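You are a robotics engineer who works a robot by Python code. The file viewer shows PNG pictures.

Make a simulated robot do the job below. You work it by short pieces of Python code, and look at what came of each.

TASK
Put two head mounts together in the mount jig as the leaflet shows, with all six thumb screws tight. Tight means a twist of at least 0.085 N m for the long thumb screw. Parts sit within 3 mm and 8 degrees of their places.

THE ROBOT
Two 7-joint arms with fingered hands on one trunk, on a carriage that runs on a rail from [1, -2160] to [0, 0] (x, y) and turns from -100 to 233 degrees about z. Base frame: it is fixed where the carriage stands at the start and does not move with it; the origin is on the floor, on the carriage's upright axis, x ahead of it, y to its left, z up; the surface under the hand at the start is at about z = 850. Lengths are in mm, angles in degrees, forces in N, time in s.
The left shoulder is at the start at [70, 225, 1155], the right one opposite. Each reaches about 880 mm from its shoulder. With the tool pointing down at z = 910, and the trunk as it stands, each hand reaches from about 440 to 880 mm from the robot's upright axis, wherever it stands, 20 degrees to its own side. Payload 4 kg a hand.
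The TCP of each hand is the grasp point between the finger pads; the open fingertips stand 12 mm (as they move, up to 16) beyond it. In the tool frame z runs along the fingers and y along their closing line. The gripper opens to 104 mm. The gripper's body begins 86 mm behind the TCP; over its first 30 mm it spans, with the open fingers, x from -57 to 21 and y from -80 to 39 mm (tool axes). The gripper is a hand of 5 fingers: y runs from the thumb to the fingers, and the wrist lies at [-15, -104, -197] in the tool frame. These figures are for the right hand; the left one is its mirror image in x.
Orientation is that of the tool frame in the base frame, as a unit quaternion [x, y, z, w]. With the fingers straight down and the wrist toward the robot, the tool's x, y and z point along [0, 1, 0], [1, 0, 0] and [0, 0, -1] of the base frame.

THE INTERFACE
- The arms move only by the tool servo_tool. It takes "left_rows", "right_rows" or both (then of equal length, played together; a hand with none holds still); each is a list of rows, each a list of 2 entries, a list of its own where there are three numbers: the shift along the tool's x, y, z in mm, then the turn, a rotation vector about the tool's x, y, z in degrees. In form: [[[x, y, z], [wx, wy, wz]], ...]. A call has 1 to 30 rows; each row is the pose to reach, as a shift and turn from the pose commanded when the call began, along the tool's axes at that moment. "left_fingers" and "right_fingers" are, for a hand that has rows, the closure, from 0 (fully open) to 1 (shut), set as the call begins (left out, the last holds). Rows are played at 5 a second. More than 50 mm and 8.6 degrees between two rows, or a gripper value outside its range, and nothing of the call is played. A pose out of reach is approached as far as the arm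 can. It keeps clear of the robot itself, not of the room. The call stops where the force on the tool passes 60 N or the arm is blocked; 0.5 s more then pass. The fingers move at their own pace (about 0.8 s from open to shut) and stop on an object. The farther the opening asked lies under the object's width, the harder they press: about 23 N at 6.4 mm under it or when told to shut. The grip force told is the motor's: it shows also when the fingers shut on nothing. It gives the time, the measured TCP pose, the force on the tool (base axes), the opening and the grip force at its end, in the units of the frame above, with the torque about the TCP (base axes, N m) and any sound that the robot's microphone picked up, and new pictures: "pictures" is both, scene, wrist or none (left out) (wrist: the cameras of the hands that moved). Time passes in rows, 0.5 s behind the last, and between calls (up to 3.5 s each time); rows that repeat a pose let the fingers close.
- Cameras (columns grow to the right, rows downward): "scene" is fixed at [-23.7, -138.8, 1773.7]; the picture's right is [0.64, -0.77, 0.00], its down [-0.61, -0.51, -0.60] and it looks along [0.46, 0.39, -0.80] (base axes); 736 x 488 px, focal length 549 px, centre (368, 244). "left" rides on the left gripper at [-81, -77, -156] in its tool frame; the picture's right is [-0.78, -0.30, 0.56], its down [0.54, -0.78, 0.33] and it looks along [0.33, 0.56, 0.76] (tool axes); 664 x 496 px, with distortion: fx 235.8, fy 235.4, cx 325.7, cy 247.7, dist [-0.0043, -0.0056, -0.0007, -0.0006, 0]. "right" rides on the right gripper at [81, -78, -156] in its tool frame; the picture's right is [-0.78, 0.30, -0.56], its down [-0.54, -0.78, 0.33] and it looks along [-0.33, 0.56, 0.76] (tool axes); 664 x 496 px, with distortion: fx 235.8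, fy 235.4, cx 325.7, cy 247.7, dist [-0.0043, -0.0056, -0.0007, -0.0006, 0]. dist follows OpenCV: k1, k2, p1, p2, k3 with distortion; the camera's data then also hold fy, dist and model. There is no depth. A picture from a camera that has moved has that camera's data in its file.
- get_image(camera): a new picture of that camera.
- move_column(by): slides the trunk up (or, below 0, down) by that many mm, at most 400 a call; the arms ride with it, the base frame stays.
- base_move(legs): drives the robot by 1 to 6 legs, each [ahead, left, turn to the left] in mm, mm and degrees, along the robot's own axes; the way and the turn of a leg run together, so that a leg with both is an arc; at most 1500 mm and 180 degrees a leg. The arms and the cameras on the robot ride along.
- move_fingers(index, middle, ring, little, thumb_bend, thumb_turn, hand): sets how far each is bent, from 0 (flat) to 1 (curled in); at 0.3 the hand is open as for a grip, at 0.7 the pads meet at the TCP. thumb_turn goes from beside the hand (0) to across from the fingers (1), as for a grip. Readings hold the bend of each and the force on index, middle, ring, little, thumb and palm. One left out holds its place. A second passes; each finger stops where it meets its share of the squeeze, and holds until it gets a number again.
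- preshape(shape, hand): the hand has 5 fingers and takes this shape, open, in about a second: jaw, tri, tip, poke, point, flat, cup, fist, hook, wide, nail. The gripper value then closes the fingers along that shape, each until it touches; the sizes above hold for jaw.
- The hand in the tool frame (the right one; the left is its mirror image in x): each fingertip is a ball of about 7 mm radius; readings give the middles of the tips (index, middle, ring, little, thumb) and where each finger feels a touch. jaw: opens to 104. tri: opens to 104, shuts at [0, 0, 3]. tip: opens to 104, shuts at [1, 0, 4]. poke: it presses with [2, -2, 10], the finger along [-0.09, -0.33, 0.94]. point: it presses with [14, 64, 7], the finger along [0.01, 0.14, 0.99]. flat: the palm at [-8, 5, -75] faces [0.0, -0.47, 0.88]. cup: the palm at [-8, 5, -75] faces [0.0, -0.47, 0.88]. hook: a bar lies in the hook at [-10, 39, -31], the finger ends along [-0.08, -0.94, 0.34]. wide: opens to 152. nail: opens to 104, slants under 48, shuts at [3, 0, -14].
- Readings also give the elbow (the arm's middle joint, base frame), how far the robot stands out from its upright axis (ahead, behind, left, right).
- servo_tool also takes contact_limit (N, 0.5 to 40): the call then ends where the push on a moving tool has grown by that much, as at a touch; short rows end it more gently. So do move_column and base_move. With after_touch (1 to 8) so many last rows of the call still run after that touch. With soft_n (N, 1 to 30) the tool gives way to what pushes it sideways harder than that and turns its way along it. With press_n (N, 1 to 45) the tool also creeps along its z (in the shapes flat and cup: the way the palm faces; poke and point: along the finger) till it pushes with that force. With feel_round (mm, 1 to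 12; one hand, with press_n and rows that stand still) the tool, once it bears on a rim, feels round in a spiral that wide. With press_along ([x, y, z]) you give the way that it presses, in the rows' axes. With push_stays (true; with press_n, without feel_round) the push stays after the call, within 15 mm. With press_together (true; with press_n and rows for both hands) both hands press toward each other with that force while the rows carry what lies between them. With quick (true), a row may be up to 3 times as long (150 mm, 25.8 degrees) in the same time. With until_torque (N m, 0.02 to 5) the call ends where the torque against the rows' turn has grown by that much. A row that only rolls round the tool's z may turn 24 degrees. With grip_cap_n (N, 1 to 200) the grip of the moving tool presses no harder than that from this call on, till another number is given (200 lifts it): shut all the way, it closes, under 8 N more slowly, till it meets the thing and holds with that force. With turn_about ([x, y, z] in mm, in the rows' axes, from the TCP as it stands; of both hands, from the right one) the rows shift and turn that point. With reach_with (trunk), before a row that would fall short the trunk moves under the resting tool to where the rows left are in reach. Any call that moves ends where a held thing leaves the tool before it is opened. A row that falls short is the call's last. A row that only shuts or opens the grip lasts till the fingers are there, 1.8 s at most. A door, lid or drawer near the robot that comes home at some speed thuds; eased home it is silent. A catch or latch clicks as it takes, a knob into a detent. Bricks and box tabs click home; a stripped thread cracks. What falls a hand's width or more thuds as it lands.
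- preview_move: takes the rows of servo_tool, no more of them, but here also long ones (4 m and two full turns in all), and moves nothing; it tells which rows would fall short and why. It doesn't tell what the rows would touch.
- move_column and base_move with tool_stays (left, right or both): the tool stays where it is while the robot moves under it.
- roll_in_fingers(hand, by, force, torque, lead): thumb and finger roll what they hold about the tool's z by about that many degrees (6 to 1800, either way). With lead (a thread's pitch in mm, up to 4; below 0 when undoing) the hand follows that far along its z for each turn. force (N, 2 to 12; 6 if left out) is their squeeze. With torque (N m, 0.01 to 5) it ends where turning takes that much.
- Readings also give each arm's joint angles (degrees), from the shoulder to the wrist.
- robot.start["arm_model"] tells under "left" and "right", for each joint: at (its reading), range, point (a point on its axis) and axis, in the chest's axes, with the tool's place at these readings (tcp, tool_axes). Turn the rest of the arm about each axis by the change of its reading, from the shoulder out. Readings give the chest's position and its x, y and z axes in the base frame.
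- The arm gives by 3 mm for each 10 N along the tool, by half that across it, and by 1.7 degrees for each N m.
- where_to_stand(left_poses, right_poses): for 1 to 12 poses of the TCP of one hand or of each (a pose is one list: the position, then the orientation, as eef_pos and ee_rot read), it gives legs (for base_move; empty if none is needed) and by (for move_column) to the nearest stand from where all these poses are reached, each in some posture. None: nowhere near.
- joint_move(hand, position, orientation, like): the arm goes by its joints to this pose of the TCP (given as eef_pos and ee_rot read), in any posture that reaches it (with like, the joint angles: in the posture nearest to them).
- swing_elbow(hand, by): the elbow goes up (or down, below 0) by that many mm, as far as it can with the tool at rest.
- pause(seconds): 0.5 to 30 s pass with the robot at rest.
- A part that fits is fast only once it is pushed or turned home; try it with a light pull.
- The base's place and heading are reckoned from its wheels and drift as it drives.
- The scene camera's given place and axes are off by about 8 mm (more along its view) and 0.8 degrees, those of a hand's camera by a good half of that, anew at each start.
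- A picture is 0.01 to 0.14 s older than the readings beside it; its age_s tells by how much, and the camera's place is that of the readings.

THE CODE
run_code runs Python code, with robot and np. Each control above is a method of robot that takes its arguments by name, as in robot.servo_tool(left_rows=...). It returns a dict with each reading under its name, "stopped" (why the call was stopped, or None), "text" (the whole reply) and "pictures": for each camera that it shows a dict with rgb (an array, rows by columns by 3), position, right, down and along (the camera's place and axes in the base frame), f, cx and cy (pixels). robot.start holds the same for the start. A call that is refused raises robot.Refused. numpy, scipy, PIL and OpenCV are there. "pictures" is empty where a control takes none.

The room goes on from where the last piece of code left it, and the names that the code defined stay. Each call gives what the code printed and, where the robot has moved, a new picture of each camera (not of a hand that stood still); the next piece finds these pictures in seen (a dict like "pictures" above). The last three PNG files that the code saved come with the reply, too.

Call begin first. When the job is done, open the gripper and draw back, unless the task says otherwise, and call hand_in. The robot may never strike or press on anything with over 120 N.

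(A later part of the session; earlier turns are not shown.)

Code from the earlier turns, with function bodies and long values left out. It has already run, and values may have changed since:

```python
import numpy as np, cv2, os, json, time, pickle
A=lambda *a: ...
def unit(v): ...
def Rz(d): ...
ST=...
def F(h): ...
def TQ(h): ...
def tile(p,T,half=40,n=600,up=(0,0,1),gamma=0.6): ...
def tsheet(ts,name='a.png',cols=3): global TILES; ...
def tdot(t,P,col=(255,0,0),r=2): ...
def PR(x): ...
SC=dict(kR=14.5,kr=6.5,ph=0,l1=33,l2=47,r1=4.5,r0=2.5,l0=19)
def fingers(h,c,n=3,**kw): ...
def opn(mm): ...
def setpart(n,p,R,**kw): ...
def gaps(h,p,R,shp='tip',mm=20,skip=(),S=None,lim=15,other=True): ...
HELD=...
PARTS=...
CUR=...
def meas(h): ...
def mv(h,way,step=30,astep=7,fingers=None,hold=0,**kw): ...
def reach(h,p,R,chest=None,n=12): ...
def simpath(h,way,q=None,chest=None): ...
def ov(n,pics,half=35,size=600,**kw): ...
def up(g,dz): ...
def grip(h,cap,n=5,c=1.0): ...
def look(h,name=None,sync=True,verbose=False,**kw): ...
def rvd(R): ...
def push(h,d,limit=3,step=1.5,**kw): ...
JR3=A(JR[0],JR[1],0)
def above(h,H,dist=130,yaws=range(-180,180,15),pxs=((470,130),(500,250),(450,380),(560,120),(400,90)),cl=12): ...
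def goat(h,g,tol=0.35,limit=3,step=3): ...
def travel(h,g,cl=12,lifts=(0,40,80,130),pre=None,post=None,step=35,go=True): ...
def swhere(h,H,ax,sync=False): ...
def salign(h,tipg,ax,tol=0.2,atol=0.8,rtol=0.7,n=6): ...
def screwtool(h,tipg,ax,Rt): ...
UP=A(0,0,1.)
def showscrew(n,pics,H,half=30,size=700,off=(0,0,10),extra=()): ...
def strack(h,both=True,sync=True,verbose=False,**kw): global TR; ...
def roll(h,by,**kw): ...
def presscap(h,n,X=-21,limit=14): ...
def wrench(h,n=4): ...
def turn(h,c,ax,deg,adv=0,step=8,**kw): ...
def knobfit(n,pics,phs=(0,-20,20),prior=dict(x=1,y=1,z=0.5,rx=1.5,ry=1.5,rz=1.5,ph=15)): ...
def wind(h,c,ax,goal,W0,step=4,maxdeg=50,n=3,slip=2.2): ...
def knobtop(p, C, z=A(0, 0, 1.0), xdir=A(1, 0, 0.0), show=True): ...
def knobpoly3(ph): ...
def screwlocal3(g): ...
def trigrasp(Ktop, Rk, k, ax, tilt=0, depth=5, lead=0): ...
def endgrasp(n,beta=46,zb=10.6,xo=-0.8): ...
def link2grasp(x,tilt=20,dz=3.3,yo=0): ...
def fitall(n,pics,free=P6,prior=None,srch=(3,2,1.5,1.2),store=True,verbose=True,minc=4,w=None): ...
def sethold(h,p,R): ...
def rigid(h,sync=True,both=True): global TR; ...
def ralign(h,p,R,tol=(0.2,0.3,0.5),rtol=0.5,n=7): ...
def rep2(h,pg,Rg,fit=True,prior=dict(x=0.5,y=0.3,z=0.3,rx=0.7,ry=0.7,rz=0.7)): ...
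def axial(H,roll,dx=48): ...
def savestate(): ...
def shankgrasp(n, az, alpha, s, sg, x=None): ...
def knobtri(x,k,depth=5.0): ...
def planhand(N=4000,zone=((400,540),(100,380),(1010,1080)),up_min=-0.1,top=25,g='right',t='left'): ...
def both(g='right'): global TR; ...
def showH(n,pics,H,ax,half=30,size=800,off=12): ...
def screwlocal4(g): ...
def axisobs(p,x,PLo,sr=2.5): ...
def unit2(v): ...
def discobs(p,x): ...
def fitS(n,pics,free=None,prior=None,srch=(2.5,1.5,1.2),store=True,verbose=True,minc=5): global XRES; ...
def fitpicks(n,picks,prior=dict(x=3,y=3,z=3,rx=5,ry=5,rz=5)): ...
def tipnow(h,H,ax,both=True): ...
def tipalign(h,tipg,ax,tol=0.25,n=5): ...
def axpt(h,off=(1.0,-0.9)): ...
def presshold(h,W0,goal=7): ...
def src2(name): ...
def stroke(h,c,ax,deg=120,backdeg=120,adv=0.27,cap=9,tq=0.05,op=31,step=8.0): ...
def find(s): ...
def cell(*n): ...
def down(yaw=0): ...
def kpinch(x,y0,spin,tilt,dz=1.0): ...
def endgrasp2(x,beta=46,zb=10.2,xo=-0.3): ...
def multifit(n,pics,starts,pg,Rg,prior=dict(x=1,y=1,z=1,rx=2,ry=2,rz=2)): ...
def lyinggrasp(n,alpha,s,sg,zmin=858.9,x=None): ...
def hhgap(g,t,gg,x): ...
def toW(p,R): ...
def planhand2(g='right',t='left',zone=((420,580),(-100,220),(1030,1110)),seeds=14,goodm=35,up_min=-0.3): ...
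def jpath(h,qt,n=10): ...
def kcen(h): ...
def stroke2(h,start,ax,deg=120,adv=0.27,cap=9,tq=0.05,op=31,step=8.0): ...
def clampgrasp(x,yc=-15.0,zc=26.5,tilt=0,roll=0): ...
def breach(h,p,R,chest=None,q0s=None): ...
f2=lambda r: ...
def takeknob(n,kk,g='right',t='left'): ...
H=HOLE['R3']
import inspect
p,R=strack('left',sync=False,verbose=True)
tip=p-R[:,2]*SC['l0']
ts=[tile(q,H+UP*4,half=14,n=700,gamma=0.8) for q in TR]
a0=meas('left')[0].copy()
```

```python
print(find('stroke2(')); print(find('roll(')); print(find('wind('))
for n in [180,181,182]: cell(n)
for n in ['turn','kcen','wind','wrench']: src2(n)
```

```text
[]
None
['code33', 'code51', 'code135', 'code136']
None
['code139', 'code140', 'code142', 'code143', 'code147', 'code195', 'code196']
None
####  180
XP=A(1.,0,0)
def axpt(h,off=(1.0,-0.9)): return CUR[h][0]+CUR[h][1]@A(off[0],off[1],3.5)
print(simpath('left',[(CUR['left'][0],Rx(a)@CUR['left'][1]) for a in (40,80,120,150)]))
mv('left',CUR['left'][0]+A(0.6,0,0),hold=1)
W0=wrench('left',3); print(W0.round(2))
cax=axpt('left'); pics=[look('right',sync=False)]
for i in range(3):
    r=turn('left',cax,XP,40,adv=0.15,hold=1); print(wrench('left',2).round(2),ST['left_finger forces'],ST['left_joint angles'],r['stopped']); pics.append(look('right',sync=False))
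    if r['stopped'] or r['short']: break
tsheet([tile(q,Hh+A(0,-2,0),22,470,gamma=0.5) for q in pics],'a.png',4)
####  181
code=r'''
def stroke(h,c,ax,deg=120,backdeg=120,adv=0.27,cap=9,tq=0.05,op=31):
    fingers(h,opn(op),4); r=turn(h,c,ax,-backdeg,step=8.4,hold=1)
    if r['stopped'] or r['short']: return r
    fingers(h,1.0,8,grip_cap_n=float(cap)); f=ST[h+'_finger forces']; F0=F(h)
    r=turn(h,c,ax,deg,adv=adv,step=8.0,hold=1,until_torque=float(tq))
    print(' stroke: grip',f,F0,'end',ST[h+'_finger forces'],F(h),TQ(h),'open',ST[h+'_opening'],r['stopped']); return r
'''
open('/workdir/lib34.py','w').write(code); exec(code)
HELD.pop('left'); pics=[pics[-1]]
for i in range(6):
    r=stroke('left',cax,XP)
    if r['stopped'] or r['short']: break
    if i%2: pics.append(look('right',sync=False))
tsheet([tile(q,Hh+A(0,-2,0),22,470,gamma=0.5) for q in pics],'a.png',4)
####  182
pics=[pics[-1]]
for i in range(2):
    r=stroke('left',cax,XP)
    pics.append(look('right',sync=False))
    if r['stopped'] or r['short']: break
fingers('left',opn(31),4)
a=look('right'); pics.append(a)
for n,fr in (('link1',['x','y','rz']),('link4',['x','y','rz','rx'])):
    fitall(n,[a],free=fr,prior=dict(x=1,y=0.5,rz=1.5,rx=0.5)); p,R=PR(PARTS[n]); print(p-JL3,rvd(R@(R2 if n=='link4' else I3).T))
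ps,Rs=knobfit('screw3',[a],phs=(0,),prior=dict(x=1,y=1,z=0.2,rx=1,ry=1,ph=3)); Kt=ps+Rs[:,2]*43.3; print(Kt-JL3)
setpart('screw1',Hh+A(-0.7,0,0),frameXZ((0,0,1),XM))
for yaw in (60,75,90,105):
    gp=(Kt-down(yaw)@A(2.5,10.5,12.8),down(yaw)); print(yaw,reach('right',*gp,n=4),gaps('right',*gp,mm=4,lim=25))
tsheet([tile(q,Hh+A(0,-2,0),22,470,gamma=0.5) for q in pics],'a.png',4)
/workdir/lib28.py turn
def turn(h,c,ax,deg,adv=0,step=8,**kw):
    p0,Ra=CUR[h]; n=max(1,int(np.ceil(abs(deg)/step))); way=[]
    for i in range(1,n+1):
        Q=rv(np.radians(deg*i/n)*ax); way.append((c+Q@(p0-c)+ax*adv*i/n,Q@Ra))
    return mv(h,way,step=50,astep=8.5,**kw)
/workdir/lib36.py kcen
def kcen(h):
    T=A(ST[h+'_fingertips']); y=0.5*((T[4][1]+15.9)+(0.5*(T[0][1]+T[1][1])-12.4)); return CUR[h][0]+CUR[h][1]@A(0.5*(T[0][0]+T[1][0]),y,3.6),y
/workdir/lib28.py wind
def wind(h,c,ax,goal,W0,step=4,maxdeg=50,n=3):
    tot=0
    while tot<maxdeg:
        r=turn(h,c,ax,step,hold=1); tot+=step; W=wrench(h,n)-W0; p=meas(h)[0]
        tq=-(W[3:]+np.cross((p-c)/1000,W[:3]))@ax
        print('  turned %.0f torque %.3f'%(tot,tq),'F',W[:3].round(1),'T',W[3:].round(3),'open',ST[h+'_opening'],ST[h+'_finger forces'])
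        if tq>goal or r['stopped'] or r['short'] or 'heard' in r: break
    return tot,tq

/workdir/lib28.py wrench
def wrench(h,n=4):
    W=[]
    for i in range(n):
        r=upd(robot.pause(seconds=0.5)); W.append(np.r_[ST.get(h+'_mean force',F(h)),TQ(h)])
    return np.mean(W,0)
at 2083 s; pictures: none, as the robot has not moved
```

```python
import glob,re
fs=[k for k in globals() if k.startswith('code')]
src2('cell'); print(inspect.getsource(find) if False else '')
for n in [135,136,195,196]: cell(n)
```

```text
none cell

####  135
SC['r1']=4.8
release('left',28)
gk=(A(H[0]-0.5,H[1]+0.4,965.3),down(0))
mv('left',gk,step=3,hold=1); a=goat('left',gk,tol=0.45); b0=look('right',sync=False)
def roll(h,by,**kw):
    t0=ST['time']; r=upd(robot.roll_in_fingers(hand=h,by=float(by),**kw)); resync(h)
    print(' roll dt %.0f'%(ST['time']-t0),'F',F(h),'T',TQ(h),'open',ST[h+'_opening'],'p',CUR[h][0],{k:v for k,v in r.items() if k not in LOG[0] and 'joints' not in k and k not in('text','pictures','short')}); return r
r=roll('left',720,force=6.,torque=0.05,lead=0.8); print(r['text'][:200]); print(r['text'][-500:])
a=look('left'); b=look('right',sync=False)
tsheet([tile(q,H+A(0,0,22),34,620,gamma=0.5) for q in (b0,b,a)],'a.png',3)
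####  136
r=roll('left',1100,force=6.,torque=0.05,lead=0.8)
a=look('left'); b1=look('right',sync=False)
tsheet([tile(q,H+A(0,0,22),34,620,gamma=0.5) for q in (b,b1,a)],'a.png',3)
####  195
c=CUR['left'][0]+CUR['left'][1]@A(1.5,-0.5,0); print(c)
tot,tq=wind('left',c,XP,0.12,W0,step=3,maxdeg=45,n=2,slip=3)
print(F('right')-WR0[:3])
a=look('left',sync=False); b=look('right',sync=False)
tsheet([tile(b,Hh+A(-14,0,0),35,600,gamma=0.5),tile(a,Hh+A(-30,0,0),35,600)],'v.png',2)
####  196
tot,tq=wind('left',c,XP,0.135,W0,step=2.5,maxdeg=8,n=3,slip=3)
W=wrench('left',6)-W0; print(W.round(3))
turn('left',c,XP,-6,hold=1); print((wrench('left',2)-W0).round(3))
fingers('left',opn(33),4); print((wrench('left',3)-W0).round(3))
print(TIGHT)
at 2083 s; pictures: none, as the robot has not moved
```

```python
DN=A(0,0,-1.)
c,y=kcen('left'); print(c,y,H, meas('left')[0]-CUR['left'][0])
start=(CUR['left'][0].copy(),CUR['left'][1].copy())
print(simpath('left',[(CUR['left'][0],Rz(-a)@CUR['left'][1]) for a in (40,80,120)]))
mv('left',CUR['left'][0]+A(0.3,0.3,-0.4),hold=1)
start=(CUR['left'][0].copy(),CUR['left'][1].copy())
W0=wrench('left',3); print(W0.round(2))
cax=A(H[0]+0.2,H[1],960.); pics=[look('right',sync=False)]
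for i in range(3):
    r=turn('left',cax,DN,40,adv=0.12,hold=1,contact_limit=6.) if False else turn('left',cax,DN,40,adv=0.12,hold=1)
    print(wrench('left',2).round(2),ST['left_finger forces'],ST['left_joint angles'],r['stopped']); pics.append(look('right',sync=False))
    if r['stopped'] or r['short'] or np.linalg.norm(F('left'))>5: break
tsheet([tile(q,H+A(0,0,20),32,470,gamma=0.5) for q in pics],'a.png',4)
```

```text
[484.77 181.75 960.97] 0.4249999999999998 [484.41 182.46 919.4 ] [0. 0. 0.]
(np.float64(0.0), 19, array([ 83.,  46., -82.,  69., 120., -96., -97.]), array([ 216.,  313., 1159.]))
[-0.03 -0.4   1.85  0.02 -0.02 -0.01]
[-0.2  -0.47  0.34 -0.02  0.    0.02] [7.8, 7.9, 0.0, 0.1, 8.0, 0.0] [81.5, 66.3, -83.6, 103.5, 90.6, -53.5, -6.6] None
[-0.07 -1.29  2.42 -0.06 -0.02  0.02] [8.3, 8.4, 0.0, 0.0, 8.0, 0.0] [79.7, 58.3, -79.5, 86.1, 115.3, -71.5, -59.8] None
[-0.5  -1.37  2.69 -0.08  0.04  0.05] [8.2, 8.6, 0.0, 0.1, 7.9, 0.0] [81.1, 45.7, -79.1, 68.9, 118.5, -97.5, -96.2] None
at 2093 s; pictures: scene, left, a.png
```

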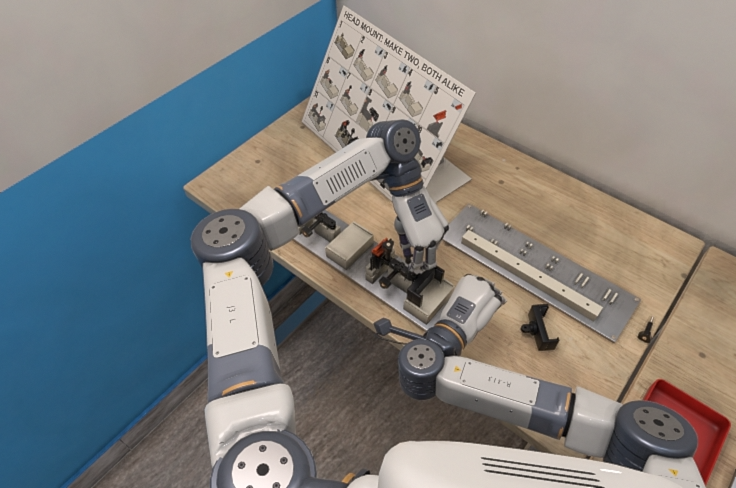

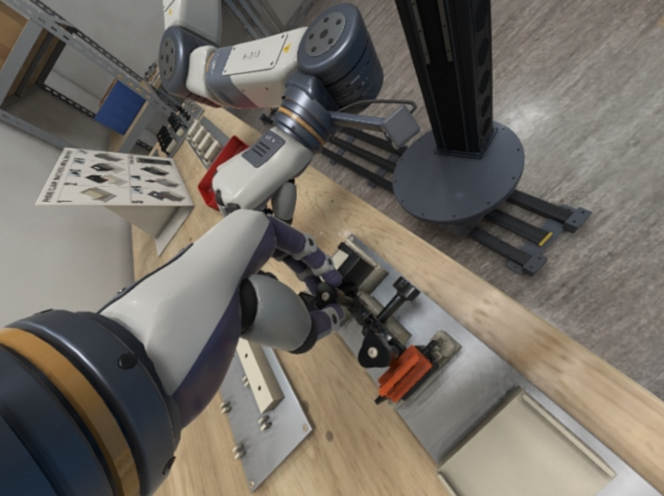

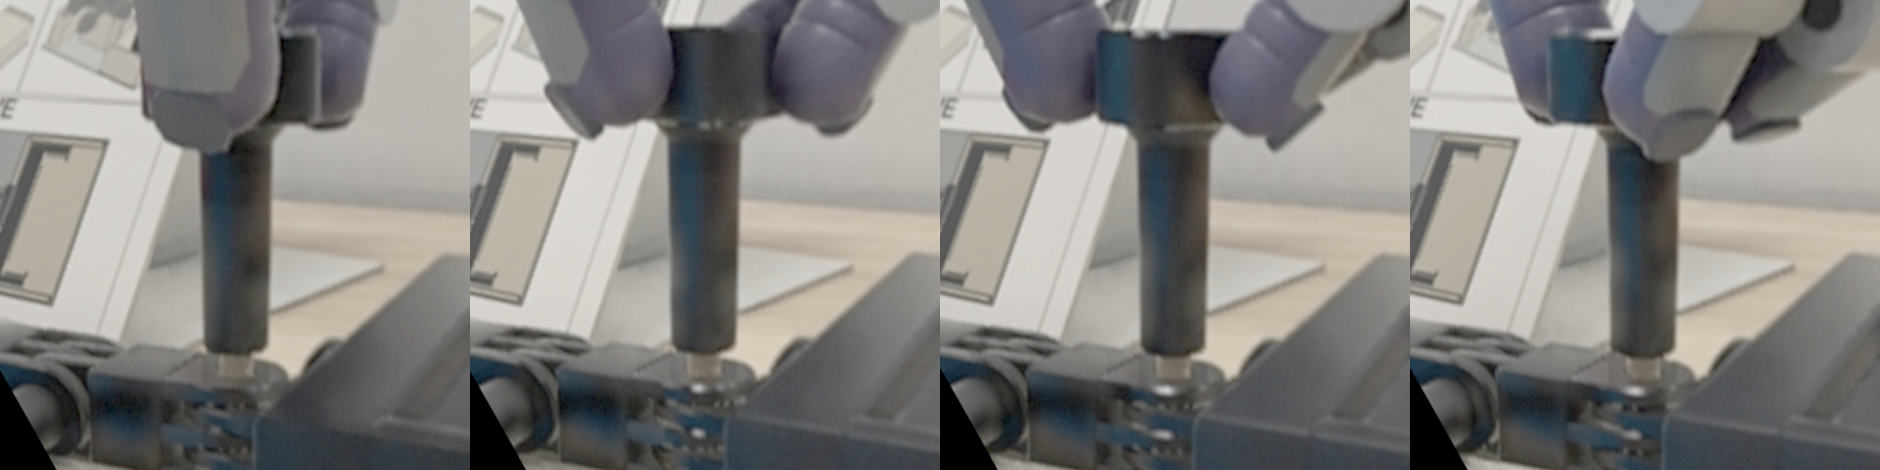

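```python
HELD.pop('left'); setpart('screw5',H+A(0,0,3.0),PR(PARTS['screw5'])[1])
pics=[pics[-1]]; ns=1
for i in range(5):
    st=(start[0]+DN*0.25*ns,start[1])
    r=stroke2('left',st,DN); ns+=1
    if i%2==0: pics.append(look('right',sync=False))
    if r['stopped'] or r['short']: break
tsheet([tile(q,H+A(0,0,20),32,470,gamma=0.5) for q in pics],'a.png',4)
```

```text
stroke: y 0.9 [4.4, 5.3, 0.1, 0.1, 8.1, 0.0] [ 0.8 -0.2 -0.3] end [3.1, 5.5, 0.0, 0.0, 5.8, 0.1] [-1.1 -1.1  0.5] [-0.05  0.03 -0.02] open 12.9 None
 stroke: y -0.4 [2.7, 5.0, 0.0, 0.0, 7.0, 0.0] [ 0.  -0.6  0.9] end [2.9, 5.3, 0.0, 0.0, 7.7, 0.0] [-0.6  0.  -0.2] [0.   0.03 0.03] open 14.7 None
 stroke: y -1.0 [2.7, 2.9, 0.0, 0.0, 5.4, 0.1] [-0.2  1.   0.5] end [2.7, 4.1, 0.0, 0.1, 5.7, 0.0] [-0.2 -0.3  0.2] [-0.04  0.03  0.02] open 13.4 None
 stroke: y 0.2 [2.6, 3.2, 0.1, 0.0, 5.7, 0.0] [ 0.2 -0.1 -0.1] end [3.0, 3.6, 0.0, 0.1, 5.4, 0.0] [-1.1  0.   0.2] [-0.04 -0.04  0.03] open 12.8 None
 stroke: y 1.0 [5.5, 5.6, 0.1, 0.0, 8.6, 0.0] [ 0.3 -0.6  0. ] end [6.1, 6.6, 0.1, 0.1, 8.3, 0.1] [-1.  -1.6  2.2] [-0.1   0.02 -0.01] open 11.7 None
at 2151 s; pictures: scene, a.png
```

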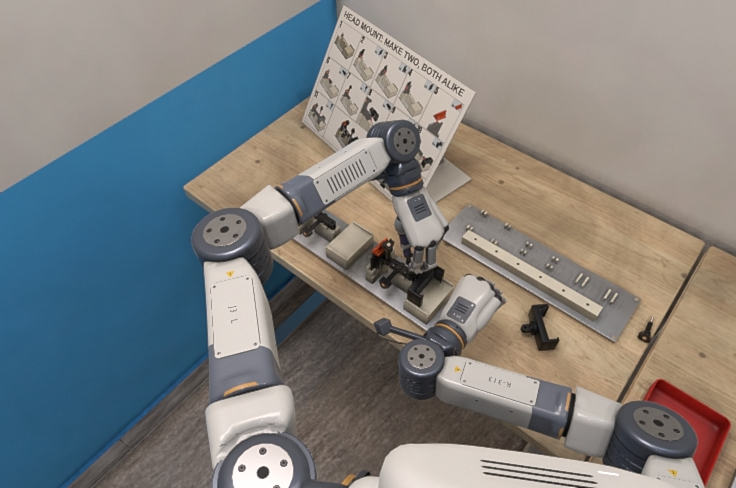

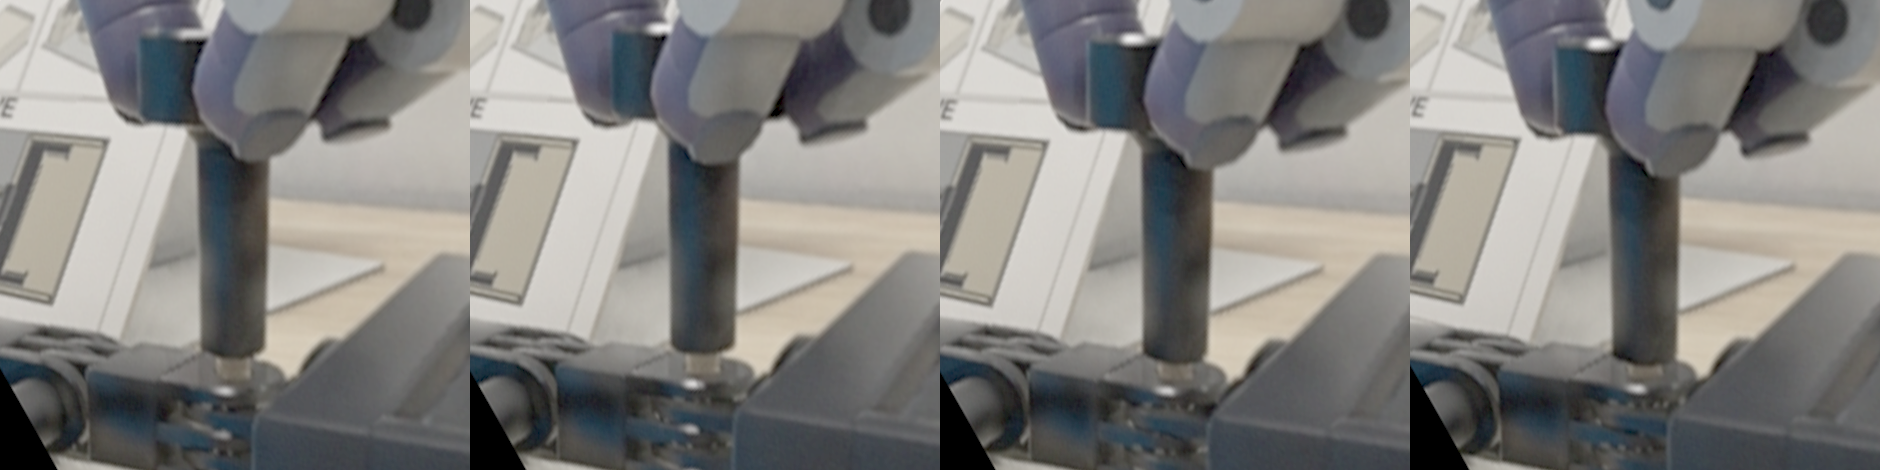

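```python
pics=[pics[-1]]
for i in range(6):
    st=(start[0]+DN*0.25*ns,start[1])
    r=stroke2('left',st,DN); ns+=1
    if i%2==1 or r['stopped']: pics.append(look('right',sync=False))
    if r['stopped'] or r['short']: break
print(ns)
tsheet([tile(q,H+A(0,0,20),32,470,gamma=0.5) for q in pics],'a.png',4)
```

```text
stroke: y 0.0 [2.3, 3.5, 0.1, 0.0, 6.1, 0.0] [-1.5  0.   0.8] end [3.3, 4.6, 0.1, 0.0, 6.4, 0.0] [-0.7 -0.2  1.7] [-0.05  0.03  0.03] open 13.0 None
 stroke: y -1.5 [2.5, 3.6, 0.0, 0.1, 5.6, 0.0] [-0.1 -0.6 -0.5] end [2.2, 3.5, 0.0, 0.1, 5.6, 0.1] [-0.1  0.5 -0.5] [0.05 0.   0.05] open 13.0 None
 stroke: y -0.5 [3.0, 4.2, 0.0, 0.0, 7.5, 0.0] [ 0.2 -0.8 -0.6] end [4.2, 5.6, 0.0, 0.0, 8.2, 0.0] [-0.4 -0.4  0.6] [0.04 0.05 0.05] open 12.1 None
 stroke: y 0.0 [3.3, 2.7, 0.1, 0.0, 6.0, 0.1] [-0.2  0.2 -0.1] end [4.5, 4.1, 0.0, 0.1, 7.1, 0.0] [ 0.1 -0.1 -0.2] [-0.04 -0.04  0.01] open 12.9 None
 stroke: y 0.7 [3.3, 3.8, 0.0, 0.0, 6.7, 0.0] [-0.7  0.4  0.3] end [4.1, 5.1, 0.1, 0.0, 7.2, 0.0] [-0.6  0.1  1.2] [-0.04 -0.03  0.02] open 14.4 None
 stroke: y 0.0 [2.2, 1.4, 0.1, 0.0, 3.6, 0.0] [-0.1 -0.6 -0.1] end [3.1, 2.5, 0.0, 0.1, 4.0, 0.0] [-0.7 -1.2  0.4] [-0.01  0.02  0.02] open 12.9 None
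12
at 2217 s; pictures: scene, a.png
```

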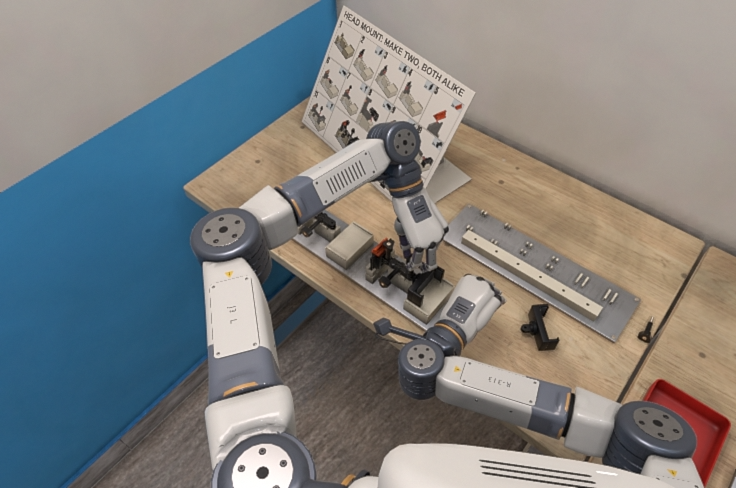

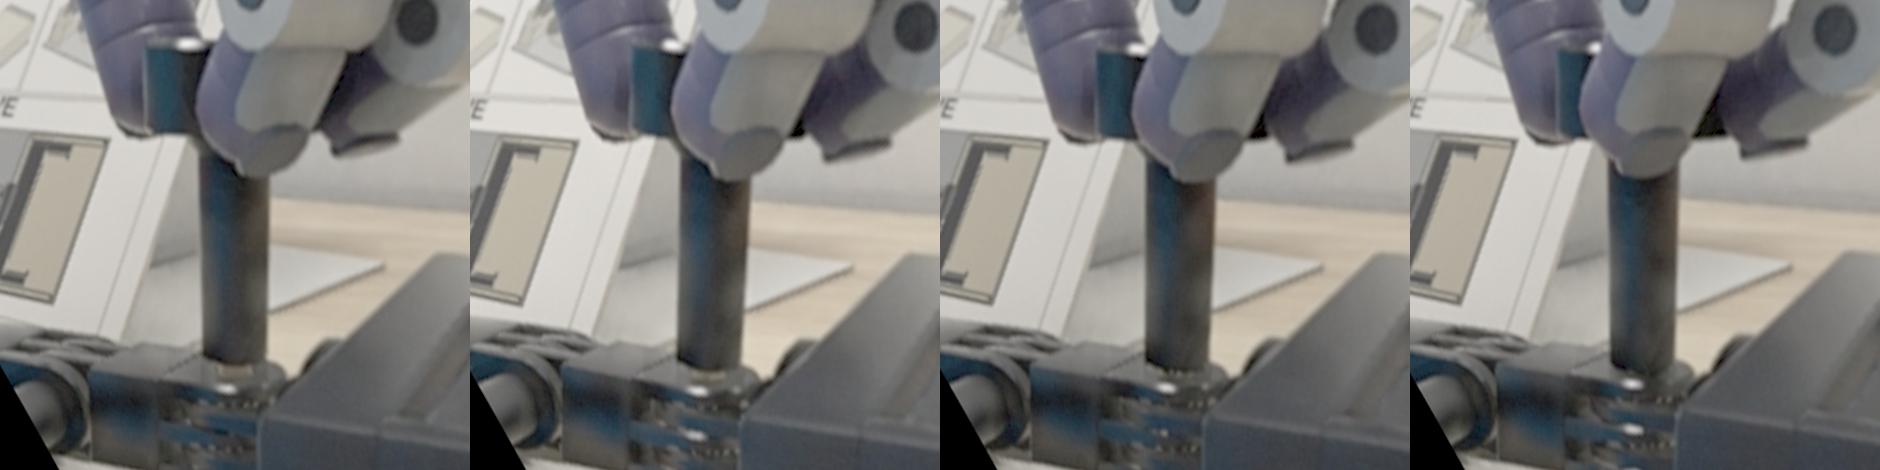

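```python
pics=[pics[-1]]
for i in range(3):
    st=(start[0]+DN*0.25*ns,start[1])
    r=stroke2('left',st,DN); ns+=1
    pics.append(look('right',sync=False))
    if r['stopped'] or r['short']: break
print(ns, rvd(CUR['left'][1]@start[1].T))
tsheet([tile(q,H+A(0,0,20),32,470,gamma=0.5) for q in pics],'a.png',4)
```

```text
>> stopped in row 5 (left hand): the torque grew by the amount asked; the commanded pose is now the measured one
 stroke: y -0.9 [3.0, 2.7, 0.1, 0.0, 5.3, 0.0] [-0.5  0.7  0.4] end [4.4, 3.4, 0.0, 0.1, 9.2, 0.0] [-0.6 -1.9  1.6] [0.02 0.02 0.09] open 13.7 stopped in row 5 (left hand): the torque grew by the amount asked; the commanded pose is now the measured one
13 [  0.06  -0.15 -30.35]
at 2227 s; pictures: scene, left, a.png
```

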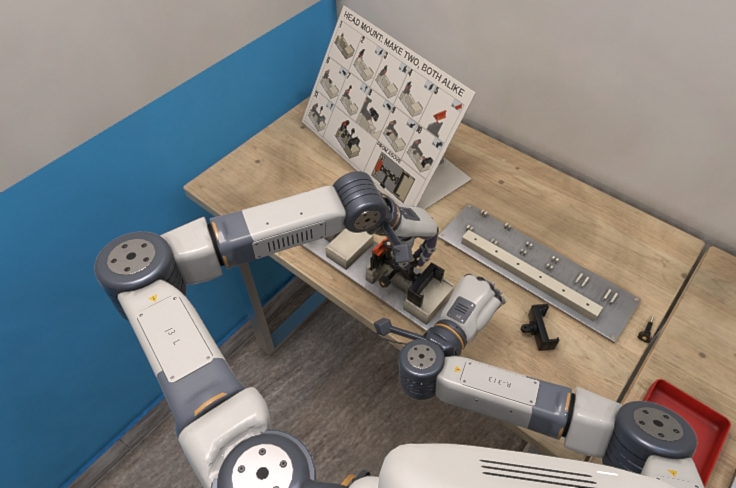

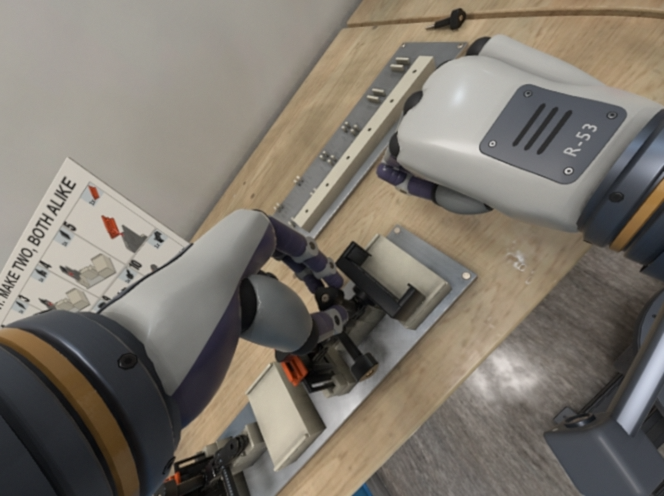

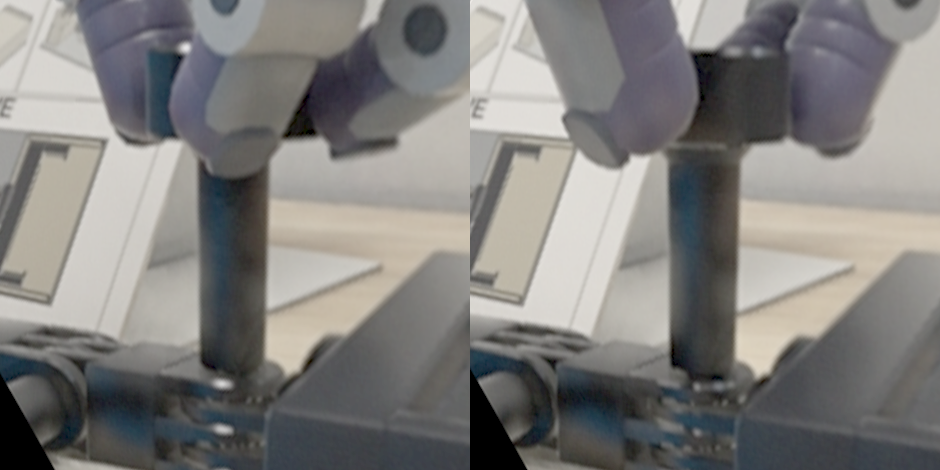

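```python
turn('left',cax,DN,-4,hold=1); fingers('left',opn(31),4)
print(F('left'),TQ('left'))
for n in [145,146,147,148]: cell(n)
src2('trigrasp'); src2('knobtop'); src2('above')
```

```text
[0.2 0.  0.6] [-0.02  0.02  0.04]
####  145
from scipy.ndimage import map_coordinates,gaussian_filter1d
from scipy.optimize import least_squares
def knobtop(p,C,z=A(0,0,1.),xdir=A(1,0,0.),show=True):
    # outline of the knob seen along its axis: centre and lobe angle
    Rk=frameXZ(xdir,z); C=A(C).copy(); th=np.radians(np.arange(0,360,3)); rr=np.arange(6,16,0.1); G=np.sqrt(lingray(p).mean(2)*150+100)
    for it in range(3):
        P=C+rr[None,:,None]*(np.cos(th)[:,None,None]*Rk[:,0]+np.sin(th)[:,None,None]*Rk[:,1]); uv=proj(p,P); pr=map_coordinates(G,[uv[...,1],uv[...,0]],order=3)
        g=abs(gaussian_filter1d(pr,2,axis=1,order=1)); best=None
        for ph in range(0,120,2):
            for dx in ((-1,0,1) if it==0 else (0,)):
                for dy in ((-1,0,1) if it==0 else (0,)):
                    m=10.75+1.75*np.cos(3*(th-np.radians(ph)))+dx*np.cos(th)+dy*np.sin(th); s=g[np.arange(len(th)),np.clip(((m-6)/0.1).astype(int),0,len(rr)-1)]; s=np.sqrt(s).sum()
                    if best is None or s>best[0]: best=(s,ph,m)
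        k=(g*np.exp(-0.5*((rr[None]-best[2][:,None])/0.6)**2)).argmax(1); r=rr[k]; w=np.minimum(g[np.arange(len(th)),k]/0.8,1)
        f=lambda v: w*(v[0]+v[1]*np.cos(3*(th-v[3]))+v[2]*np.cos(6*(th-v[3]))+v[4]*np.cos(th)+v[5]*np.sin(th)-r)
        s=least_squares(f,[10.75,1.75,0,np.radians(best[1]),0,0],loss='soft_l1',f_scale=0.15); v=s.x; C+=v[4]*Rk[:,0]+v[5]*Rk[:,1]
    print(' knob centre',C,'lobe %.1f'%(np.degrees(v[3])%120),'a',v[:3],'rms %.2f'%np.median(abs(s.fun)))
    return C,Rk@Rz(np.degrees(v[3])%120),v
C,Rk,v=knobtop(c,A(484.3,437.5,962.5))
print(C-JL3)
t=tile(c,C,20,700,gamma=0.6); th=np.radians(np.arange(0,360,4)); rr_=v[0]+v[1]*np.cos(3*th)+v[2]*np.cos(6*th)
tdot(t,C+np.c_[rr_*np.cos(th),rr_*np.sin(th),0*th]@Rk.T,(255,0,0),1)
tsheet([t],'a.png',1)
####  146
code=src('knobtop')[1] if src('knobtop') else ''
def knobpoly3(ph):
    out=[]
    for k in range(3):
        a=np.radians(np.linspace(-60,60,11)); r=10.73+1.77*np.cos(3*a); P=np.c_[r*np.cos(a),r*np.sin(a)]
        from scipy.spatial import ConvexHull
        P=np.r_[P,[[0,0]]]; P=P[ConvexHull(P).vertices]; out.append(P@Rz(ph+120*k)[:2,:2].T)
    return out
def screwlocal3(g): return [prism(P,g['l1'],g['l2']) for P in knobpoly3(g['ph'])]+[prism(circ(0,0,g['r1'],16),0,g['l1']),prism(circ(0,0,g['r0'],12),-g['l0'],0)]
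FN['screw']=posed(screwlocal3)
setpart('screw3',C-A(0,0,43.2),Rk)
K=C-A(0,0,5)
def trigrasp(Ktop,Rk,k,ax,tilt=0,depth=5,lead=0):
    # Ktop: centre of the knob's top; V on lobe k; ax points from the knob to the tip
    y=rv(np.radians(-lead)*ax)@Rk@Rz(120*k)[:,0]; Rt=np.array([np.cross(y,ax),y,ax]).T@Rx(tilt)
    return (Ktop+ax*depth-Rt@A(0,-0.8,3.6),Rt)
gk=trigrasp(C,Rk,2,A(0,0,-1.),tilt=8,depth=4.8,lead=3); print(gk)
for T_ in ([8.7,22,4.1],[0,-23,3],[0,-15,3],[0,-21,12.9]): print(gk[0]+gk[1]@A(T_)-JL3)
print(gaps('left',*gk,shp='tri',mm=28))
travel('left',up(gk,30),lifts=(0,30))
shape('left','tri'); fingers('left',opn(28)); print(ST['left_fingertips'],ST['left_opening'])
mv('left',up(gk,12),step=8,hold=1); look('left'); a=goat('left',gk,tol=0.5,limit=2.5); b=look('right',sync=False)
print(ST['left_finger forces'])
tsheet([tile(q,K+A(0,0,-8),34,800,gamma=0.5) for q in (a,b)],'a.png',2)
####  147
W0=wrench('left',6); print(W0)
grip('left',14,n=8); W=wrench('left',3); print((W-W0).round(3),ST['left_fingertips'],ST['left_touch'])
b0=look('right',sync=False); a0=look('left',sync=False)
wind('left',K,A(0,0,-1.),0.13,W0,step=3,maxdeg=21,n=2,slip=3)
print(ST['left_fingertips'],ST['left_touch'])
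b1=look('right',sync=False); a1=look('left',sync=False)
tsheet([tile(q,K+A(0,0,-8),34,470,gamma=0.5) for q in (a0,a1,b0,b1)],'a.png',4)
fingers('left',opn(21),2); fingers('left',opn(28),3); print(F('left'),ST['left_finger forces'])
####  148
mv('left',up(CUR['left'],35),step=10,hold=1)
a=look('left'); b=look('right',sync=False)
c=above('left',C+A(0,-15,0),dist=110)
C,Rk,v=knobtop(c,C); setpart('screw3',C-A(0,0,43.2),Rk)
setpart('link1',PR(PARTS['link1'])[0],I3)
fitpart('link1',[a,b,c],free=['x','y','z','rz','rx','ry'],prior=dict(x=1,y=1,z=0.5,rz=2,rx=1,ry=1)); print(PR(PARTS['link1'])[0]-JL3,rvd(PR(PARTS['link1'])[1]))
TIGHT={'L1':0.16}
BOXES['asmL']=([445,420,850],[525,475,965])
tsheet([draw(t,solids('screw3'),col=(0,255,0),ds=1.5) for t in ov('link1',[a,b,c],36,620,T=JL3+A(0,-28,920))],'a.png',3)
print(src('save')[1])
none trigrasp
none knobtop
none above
at 2229 s; pictures: scene, left
```

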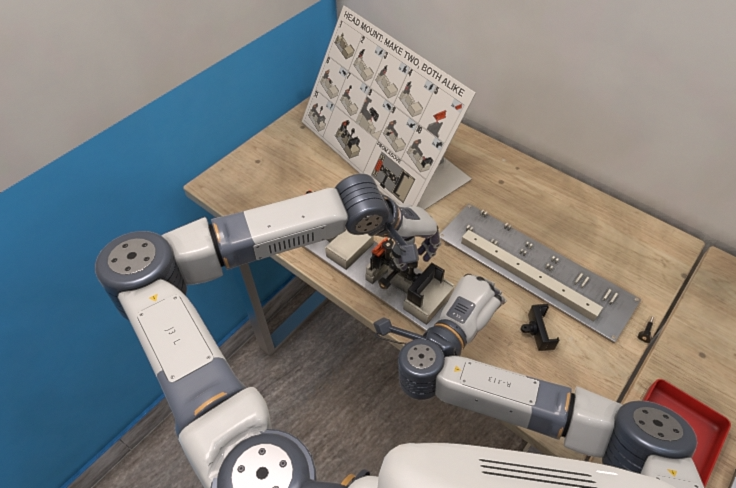

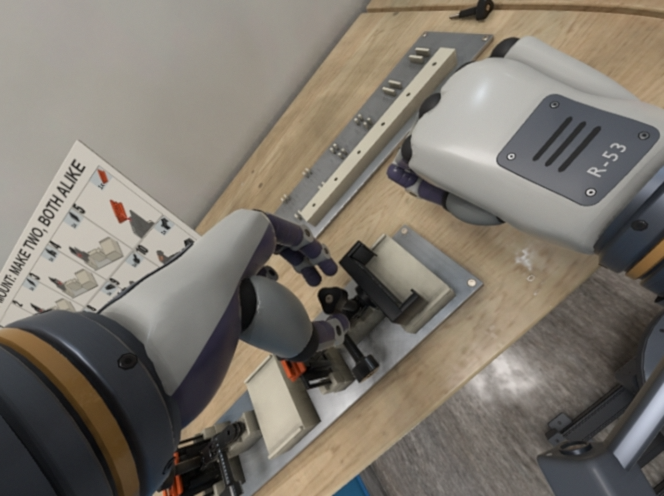

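```python
mv('left',up(CUR['left'],35),step=10,hold=1)
setpart('screw5',H+A(0,0,0.2),PR(PARTS['screw5'])[1])
C=H+A(0,0,43.6)
c=above('left',C,dist=110)
C,Rk,v=knobtop(c,C); print(C-JR3,C-H)
setpart('screw5',C-A(0,0,43.2),Rk)
b=look('right',sync=False)
t=tile(c,C,20,700,gamma=0.6); th=np.radians(np.arange(0,360,4)); rr_=v[0]+v[1]*np.cos(3*th)+v[2]*np.cos(6*th)
tdot(t,C+np.c_[rr_*np.cos(th),rr_*np.sin(th),0*th]@Rk.T,(255,0,0),1)
tsheet([t]+ov('clamp2',[c],60,700),'a.png',2)
```

```text
above: ang 20 cam-H [ -0.51  -0.35 111.12] clear 13
 knob centre [484.01 181.52 963.  ] lobe 20.6 a [10.76  1.77  0.03] rms 0.09
[ -1.  -73.8 963. ] [-0.4  -0.95 43.6 ]
at 2232 s; pictures: scene, left, a.png
```

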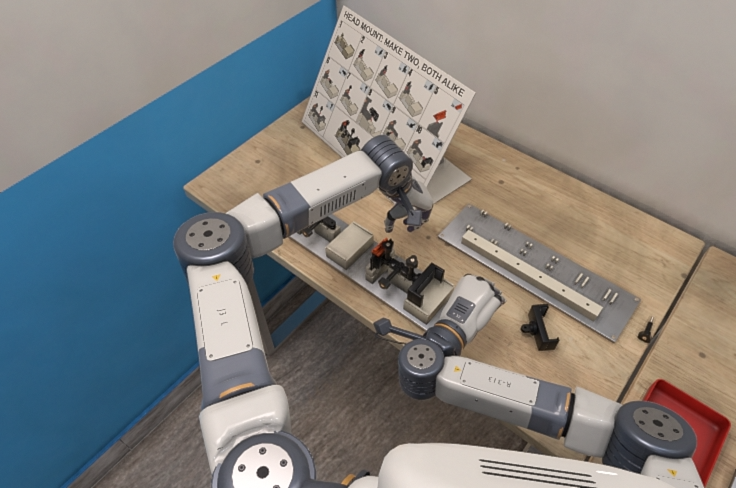

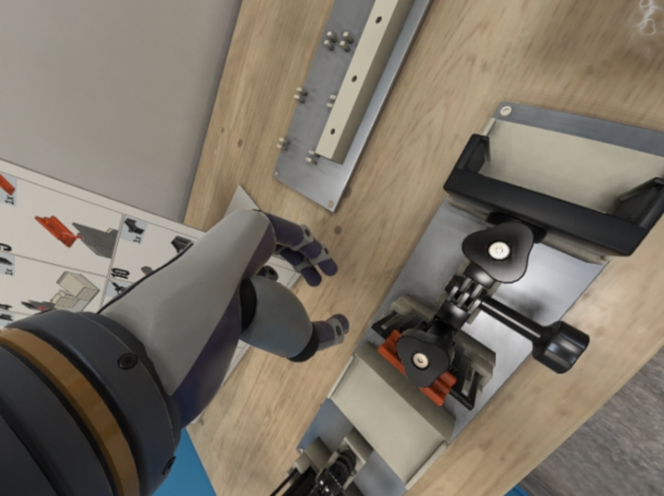

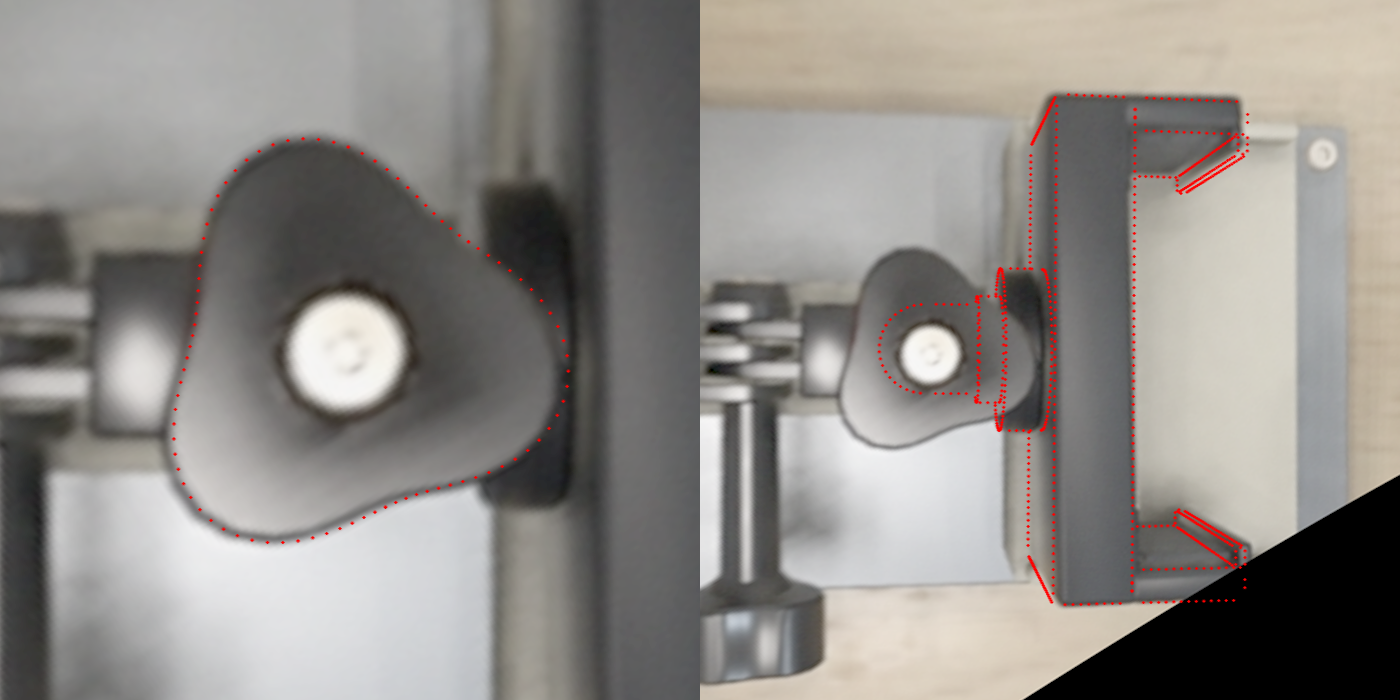

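```python
gk=trigrasp(C,Rk,0,DN,tilt=8,depth=4.8,lead=3); K=C-A(0,0,5)
print(reach('left',*gk,n=4)); print(gaps('left',*gk,shp='tri',mm=28))
g2=(K+Rz(-35)@(gk[0]-K),Rz(-35)@gk[1]); print(gaps('left',*g2,shp='tri',mm=14))
travel('left',up(gk,30),lifts=(0,30))
fingers('left',opn(28)); print(ST['left_fingertips'],ST['left_opening'])
mv('left',up(gk,12),step=8,hold=1); look('left'); a=goat('left',gk,tol=0.5,limit=2.5); b=look('right',sync=False)
print(ST['left_finger forces'],ST['left_joint angles'])
tsheet([tile(q,K+A(0,0,-8),34,700,gamma=0.5) for q in (a,b)],'a.png',2)
```

```text
(34, array([ 94.,  59., -97., 110.,  64., -73.,  67.]), array([ 147.,  349., 1195.]))
{'screw5': (3.9, [0, -22, 3])}
{'screw5': (-4.9, [0, -15, 3])}
 travel left lift 30 clear 18 qm 34
[[-9.2, 21.1, 4.7], [8.8, 20.8, 4.1], [25.1, -7.0, -55.5], [35.8, -7.6, -61.7], [-0.4, -21.8, 3.7]] 28.2
  at goal err (tool axes) [ 0.25  0.   -0.42] rot [ 0.06 -0.2   0.31] F [0.9 0.7 0.2]
[0.0, 0.0, 0.0, 0.1, 0.0, 0.0] [82.5, 59.1, -82.7, 110.4, 60.4, -79.1, 64.9]
at 2239 s; pictures: scene, left, a.png
```

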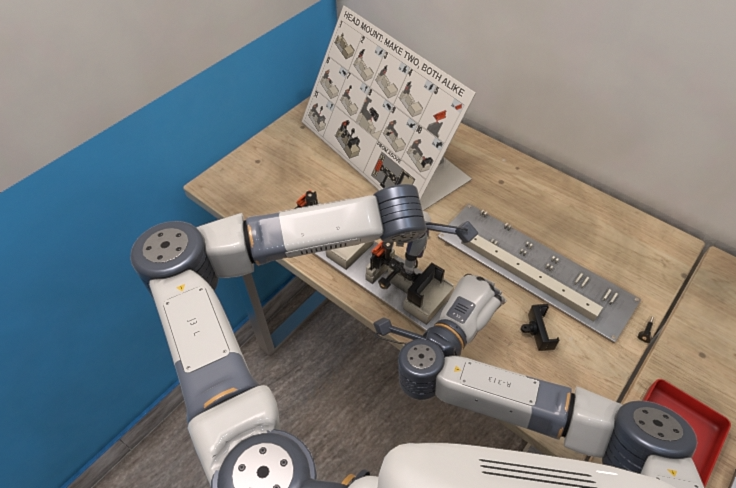

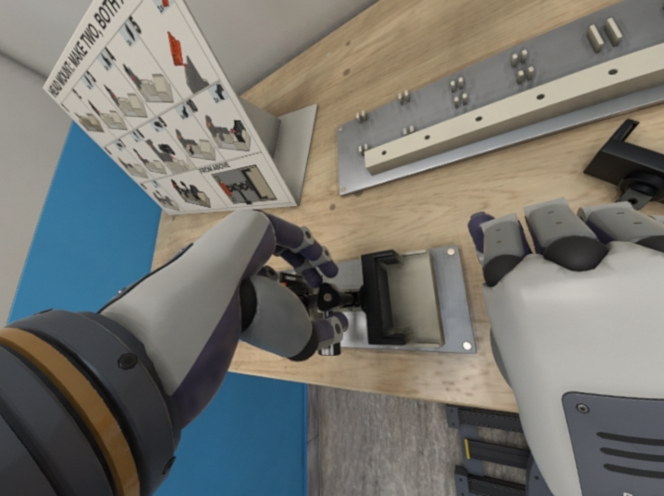

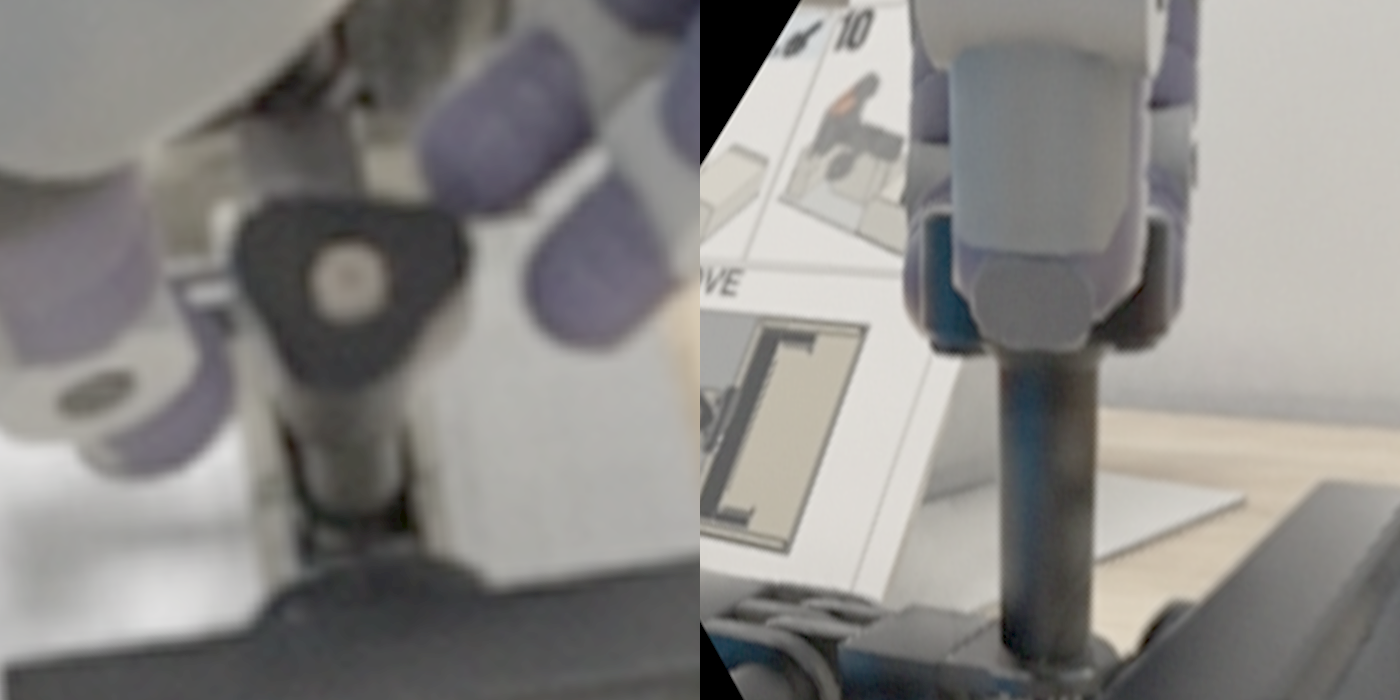

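```python
W0=wrench('left',6); print(W0.round(3))
grip('left',14,n=8); W=wrench('left',3); print((W-W0).round(3),ST['left_fingertips'])
b0=look('right',sync=False); a0=look('left',sync=False)
tot,tq=wind('left',K,DN,0.128,W0,step=3,maxdeg=36,n=2,slip=3.5)
b1=look('right',sync=False); a1=look('left',sync=False)
tsheet([tile(q,K+A(0,0,-18),44,470,gamma=0.5) for q in (a0,a1,b0,b1)],'a.png',4)
```

```text
[-0.07 -0.01  0.02 -0.   -0.    0.01]
grip left open 11.5 force 13.1 [7.8, 5.6, 0.0, 0.0, 11.7, 0.1] tips [-9.2, 13.7, 4.2] [-0.8, -15.2, 2.3] F [-0.1 -0.1  0. ]
[ 0.34  0.32  0.14  0.02 -0.01 -0.01] [[-9.2, 13.7, 4.2], [8.9, 12.0, 3.4], [24.4, -3.8, -64.7], [36.8, -6.4, -70.5], [-0.3, -14.2, 2.9]]
  turned 3 torque -0.002 F [ 0.2 -0.1 -0. ] T [-0.01  0.   -0.  ] gap 29.4 [8.8, 6.6, 0.1, 0.0, 13.1, 0.1]
  turned 6 torque -0.002 F [-0.  -0.2  0.3] T [-0.01  0.02 -0.  ] gap 28.4 [6.5, 5.6, 0.1, 0.0, 12.5, 0.0]
  turned 9 torque 0.013 F [ 0.1 -0.1 -0.1] T [0.01 0.   0.01] gap 28.4 [6.5, 6.8, 0.0, 0.1, 13.1, 0.1]
  turned 12 torque 0.024 F [-0.3  0.6  0.4] T [ 0.01 -0.01  0.02] gap 28.1 [10.0, 12.5, 0.1, 0.1, 13.7, 0.0]
  turned 15 torque 0.028 F [-0.6  0.2  0. ] T [ 0.01 -0.01  0.03] gap 27.1 [6.1, 8.2, 0.1, 0.0, 13.6, 0.0]
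  turned 18 torque 0.102 F [-0.5 -0.2  0.1] T [ 0.01 -0.05  0.1 ] gap 27.1 [5.9, 10.2, 0.0, 0.0, 14.0, 0.1]
  turned 21 torque 0.123 F [-0.3  0.1  0.1] T [ 0.01 -0.01  0.12] gap 28.3 [7.2, 13.3, 0.0, 0.0, 14.1, 0.0]
  turned 24 torque 0.153 F [-0.  -0.5  0.3] T [ 0.04 -0.05  0.15] gap 29.4 [6.9, 14.2, 0.1, 0.0, 14.5, 0.0]
  confirm 0.142
at 2262 s; pictures: scene, left, a.png
```

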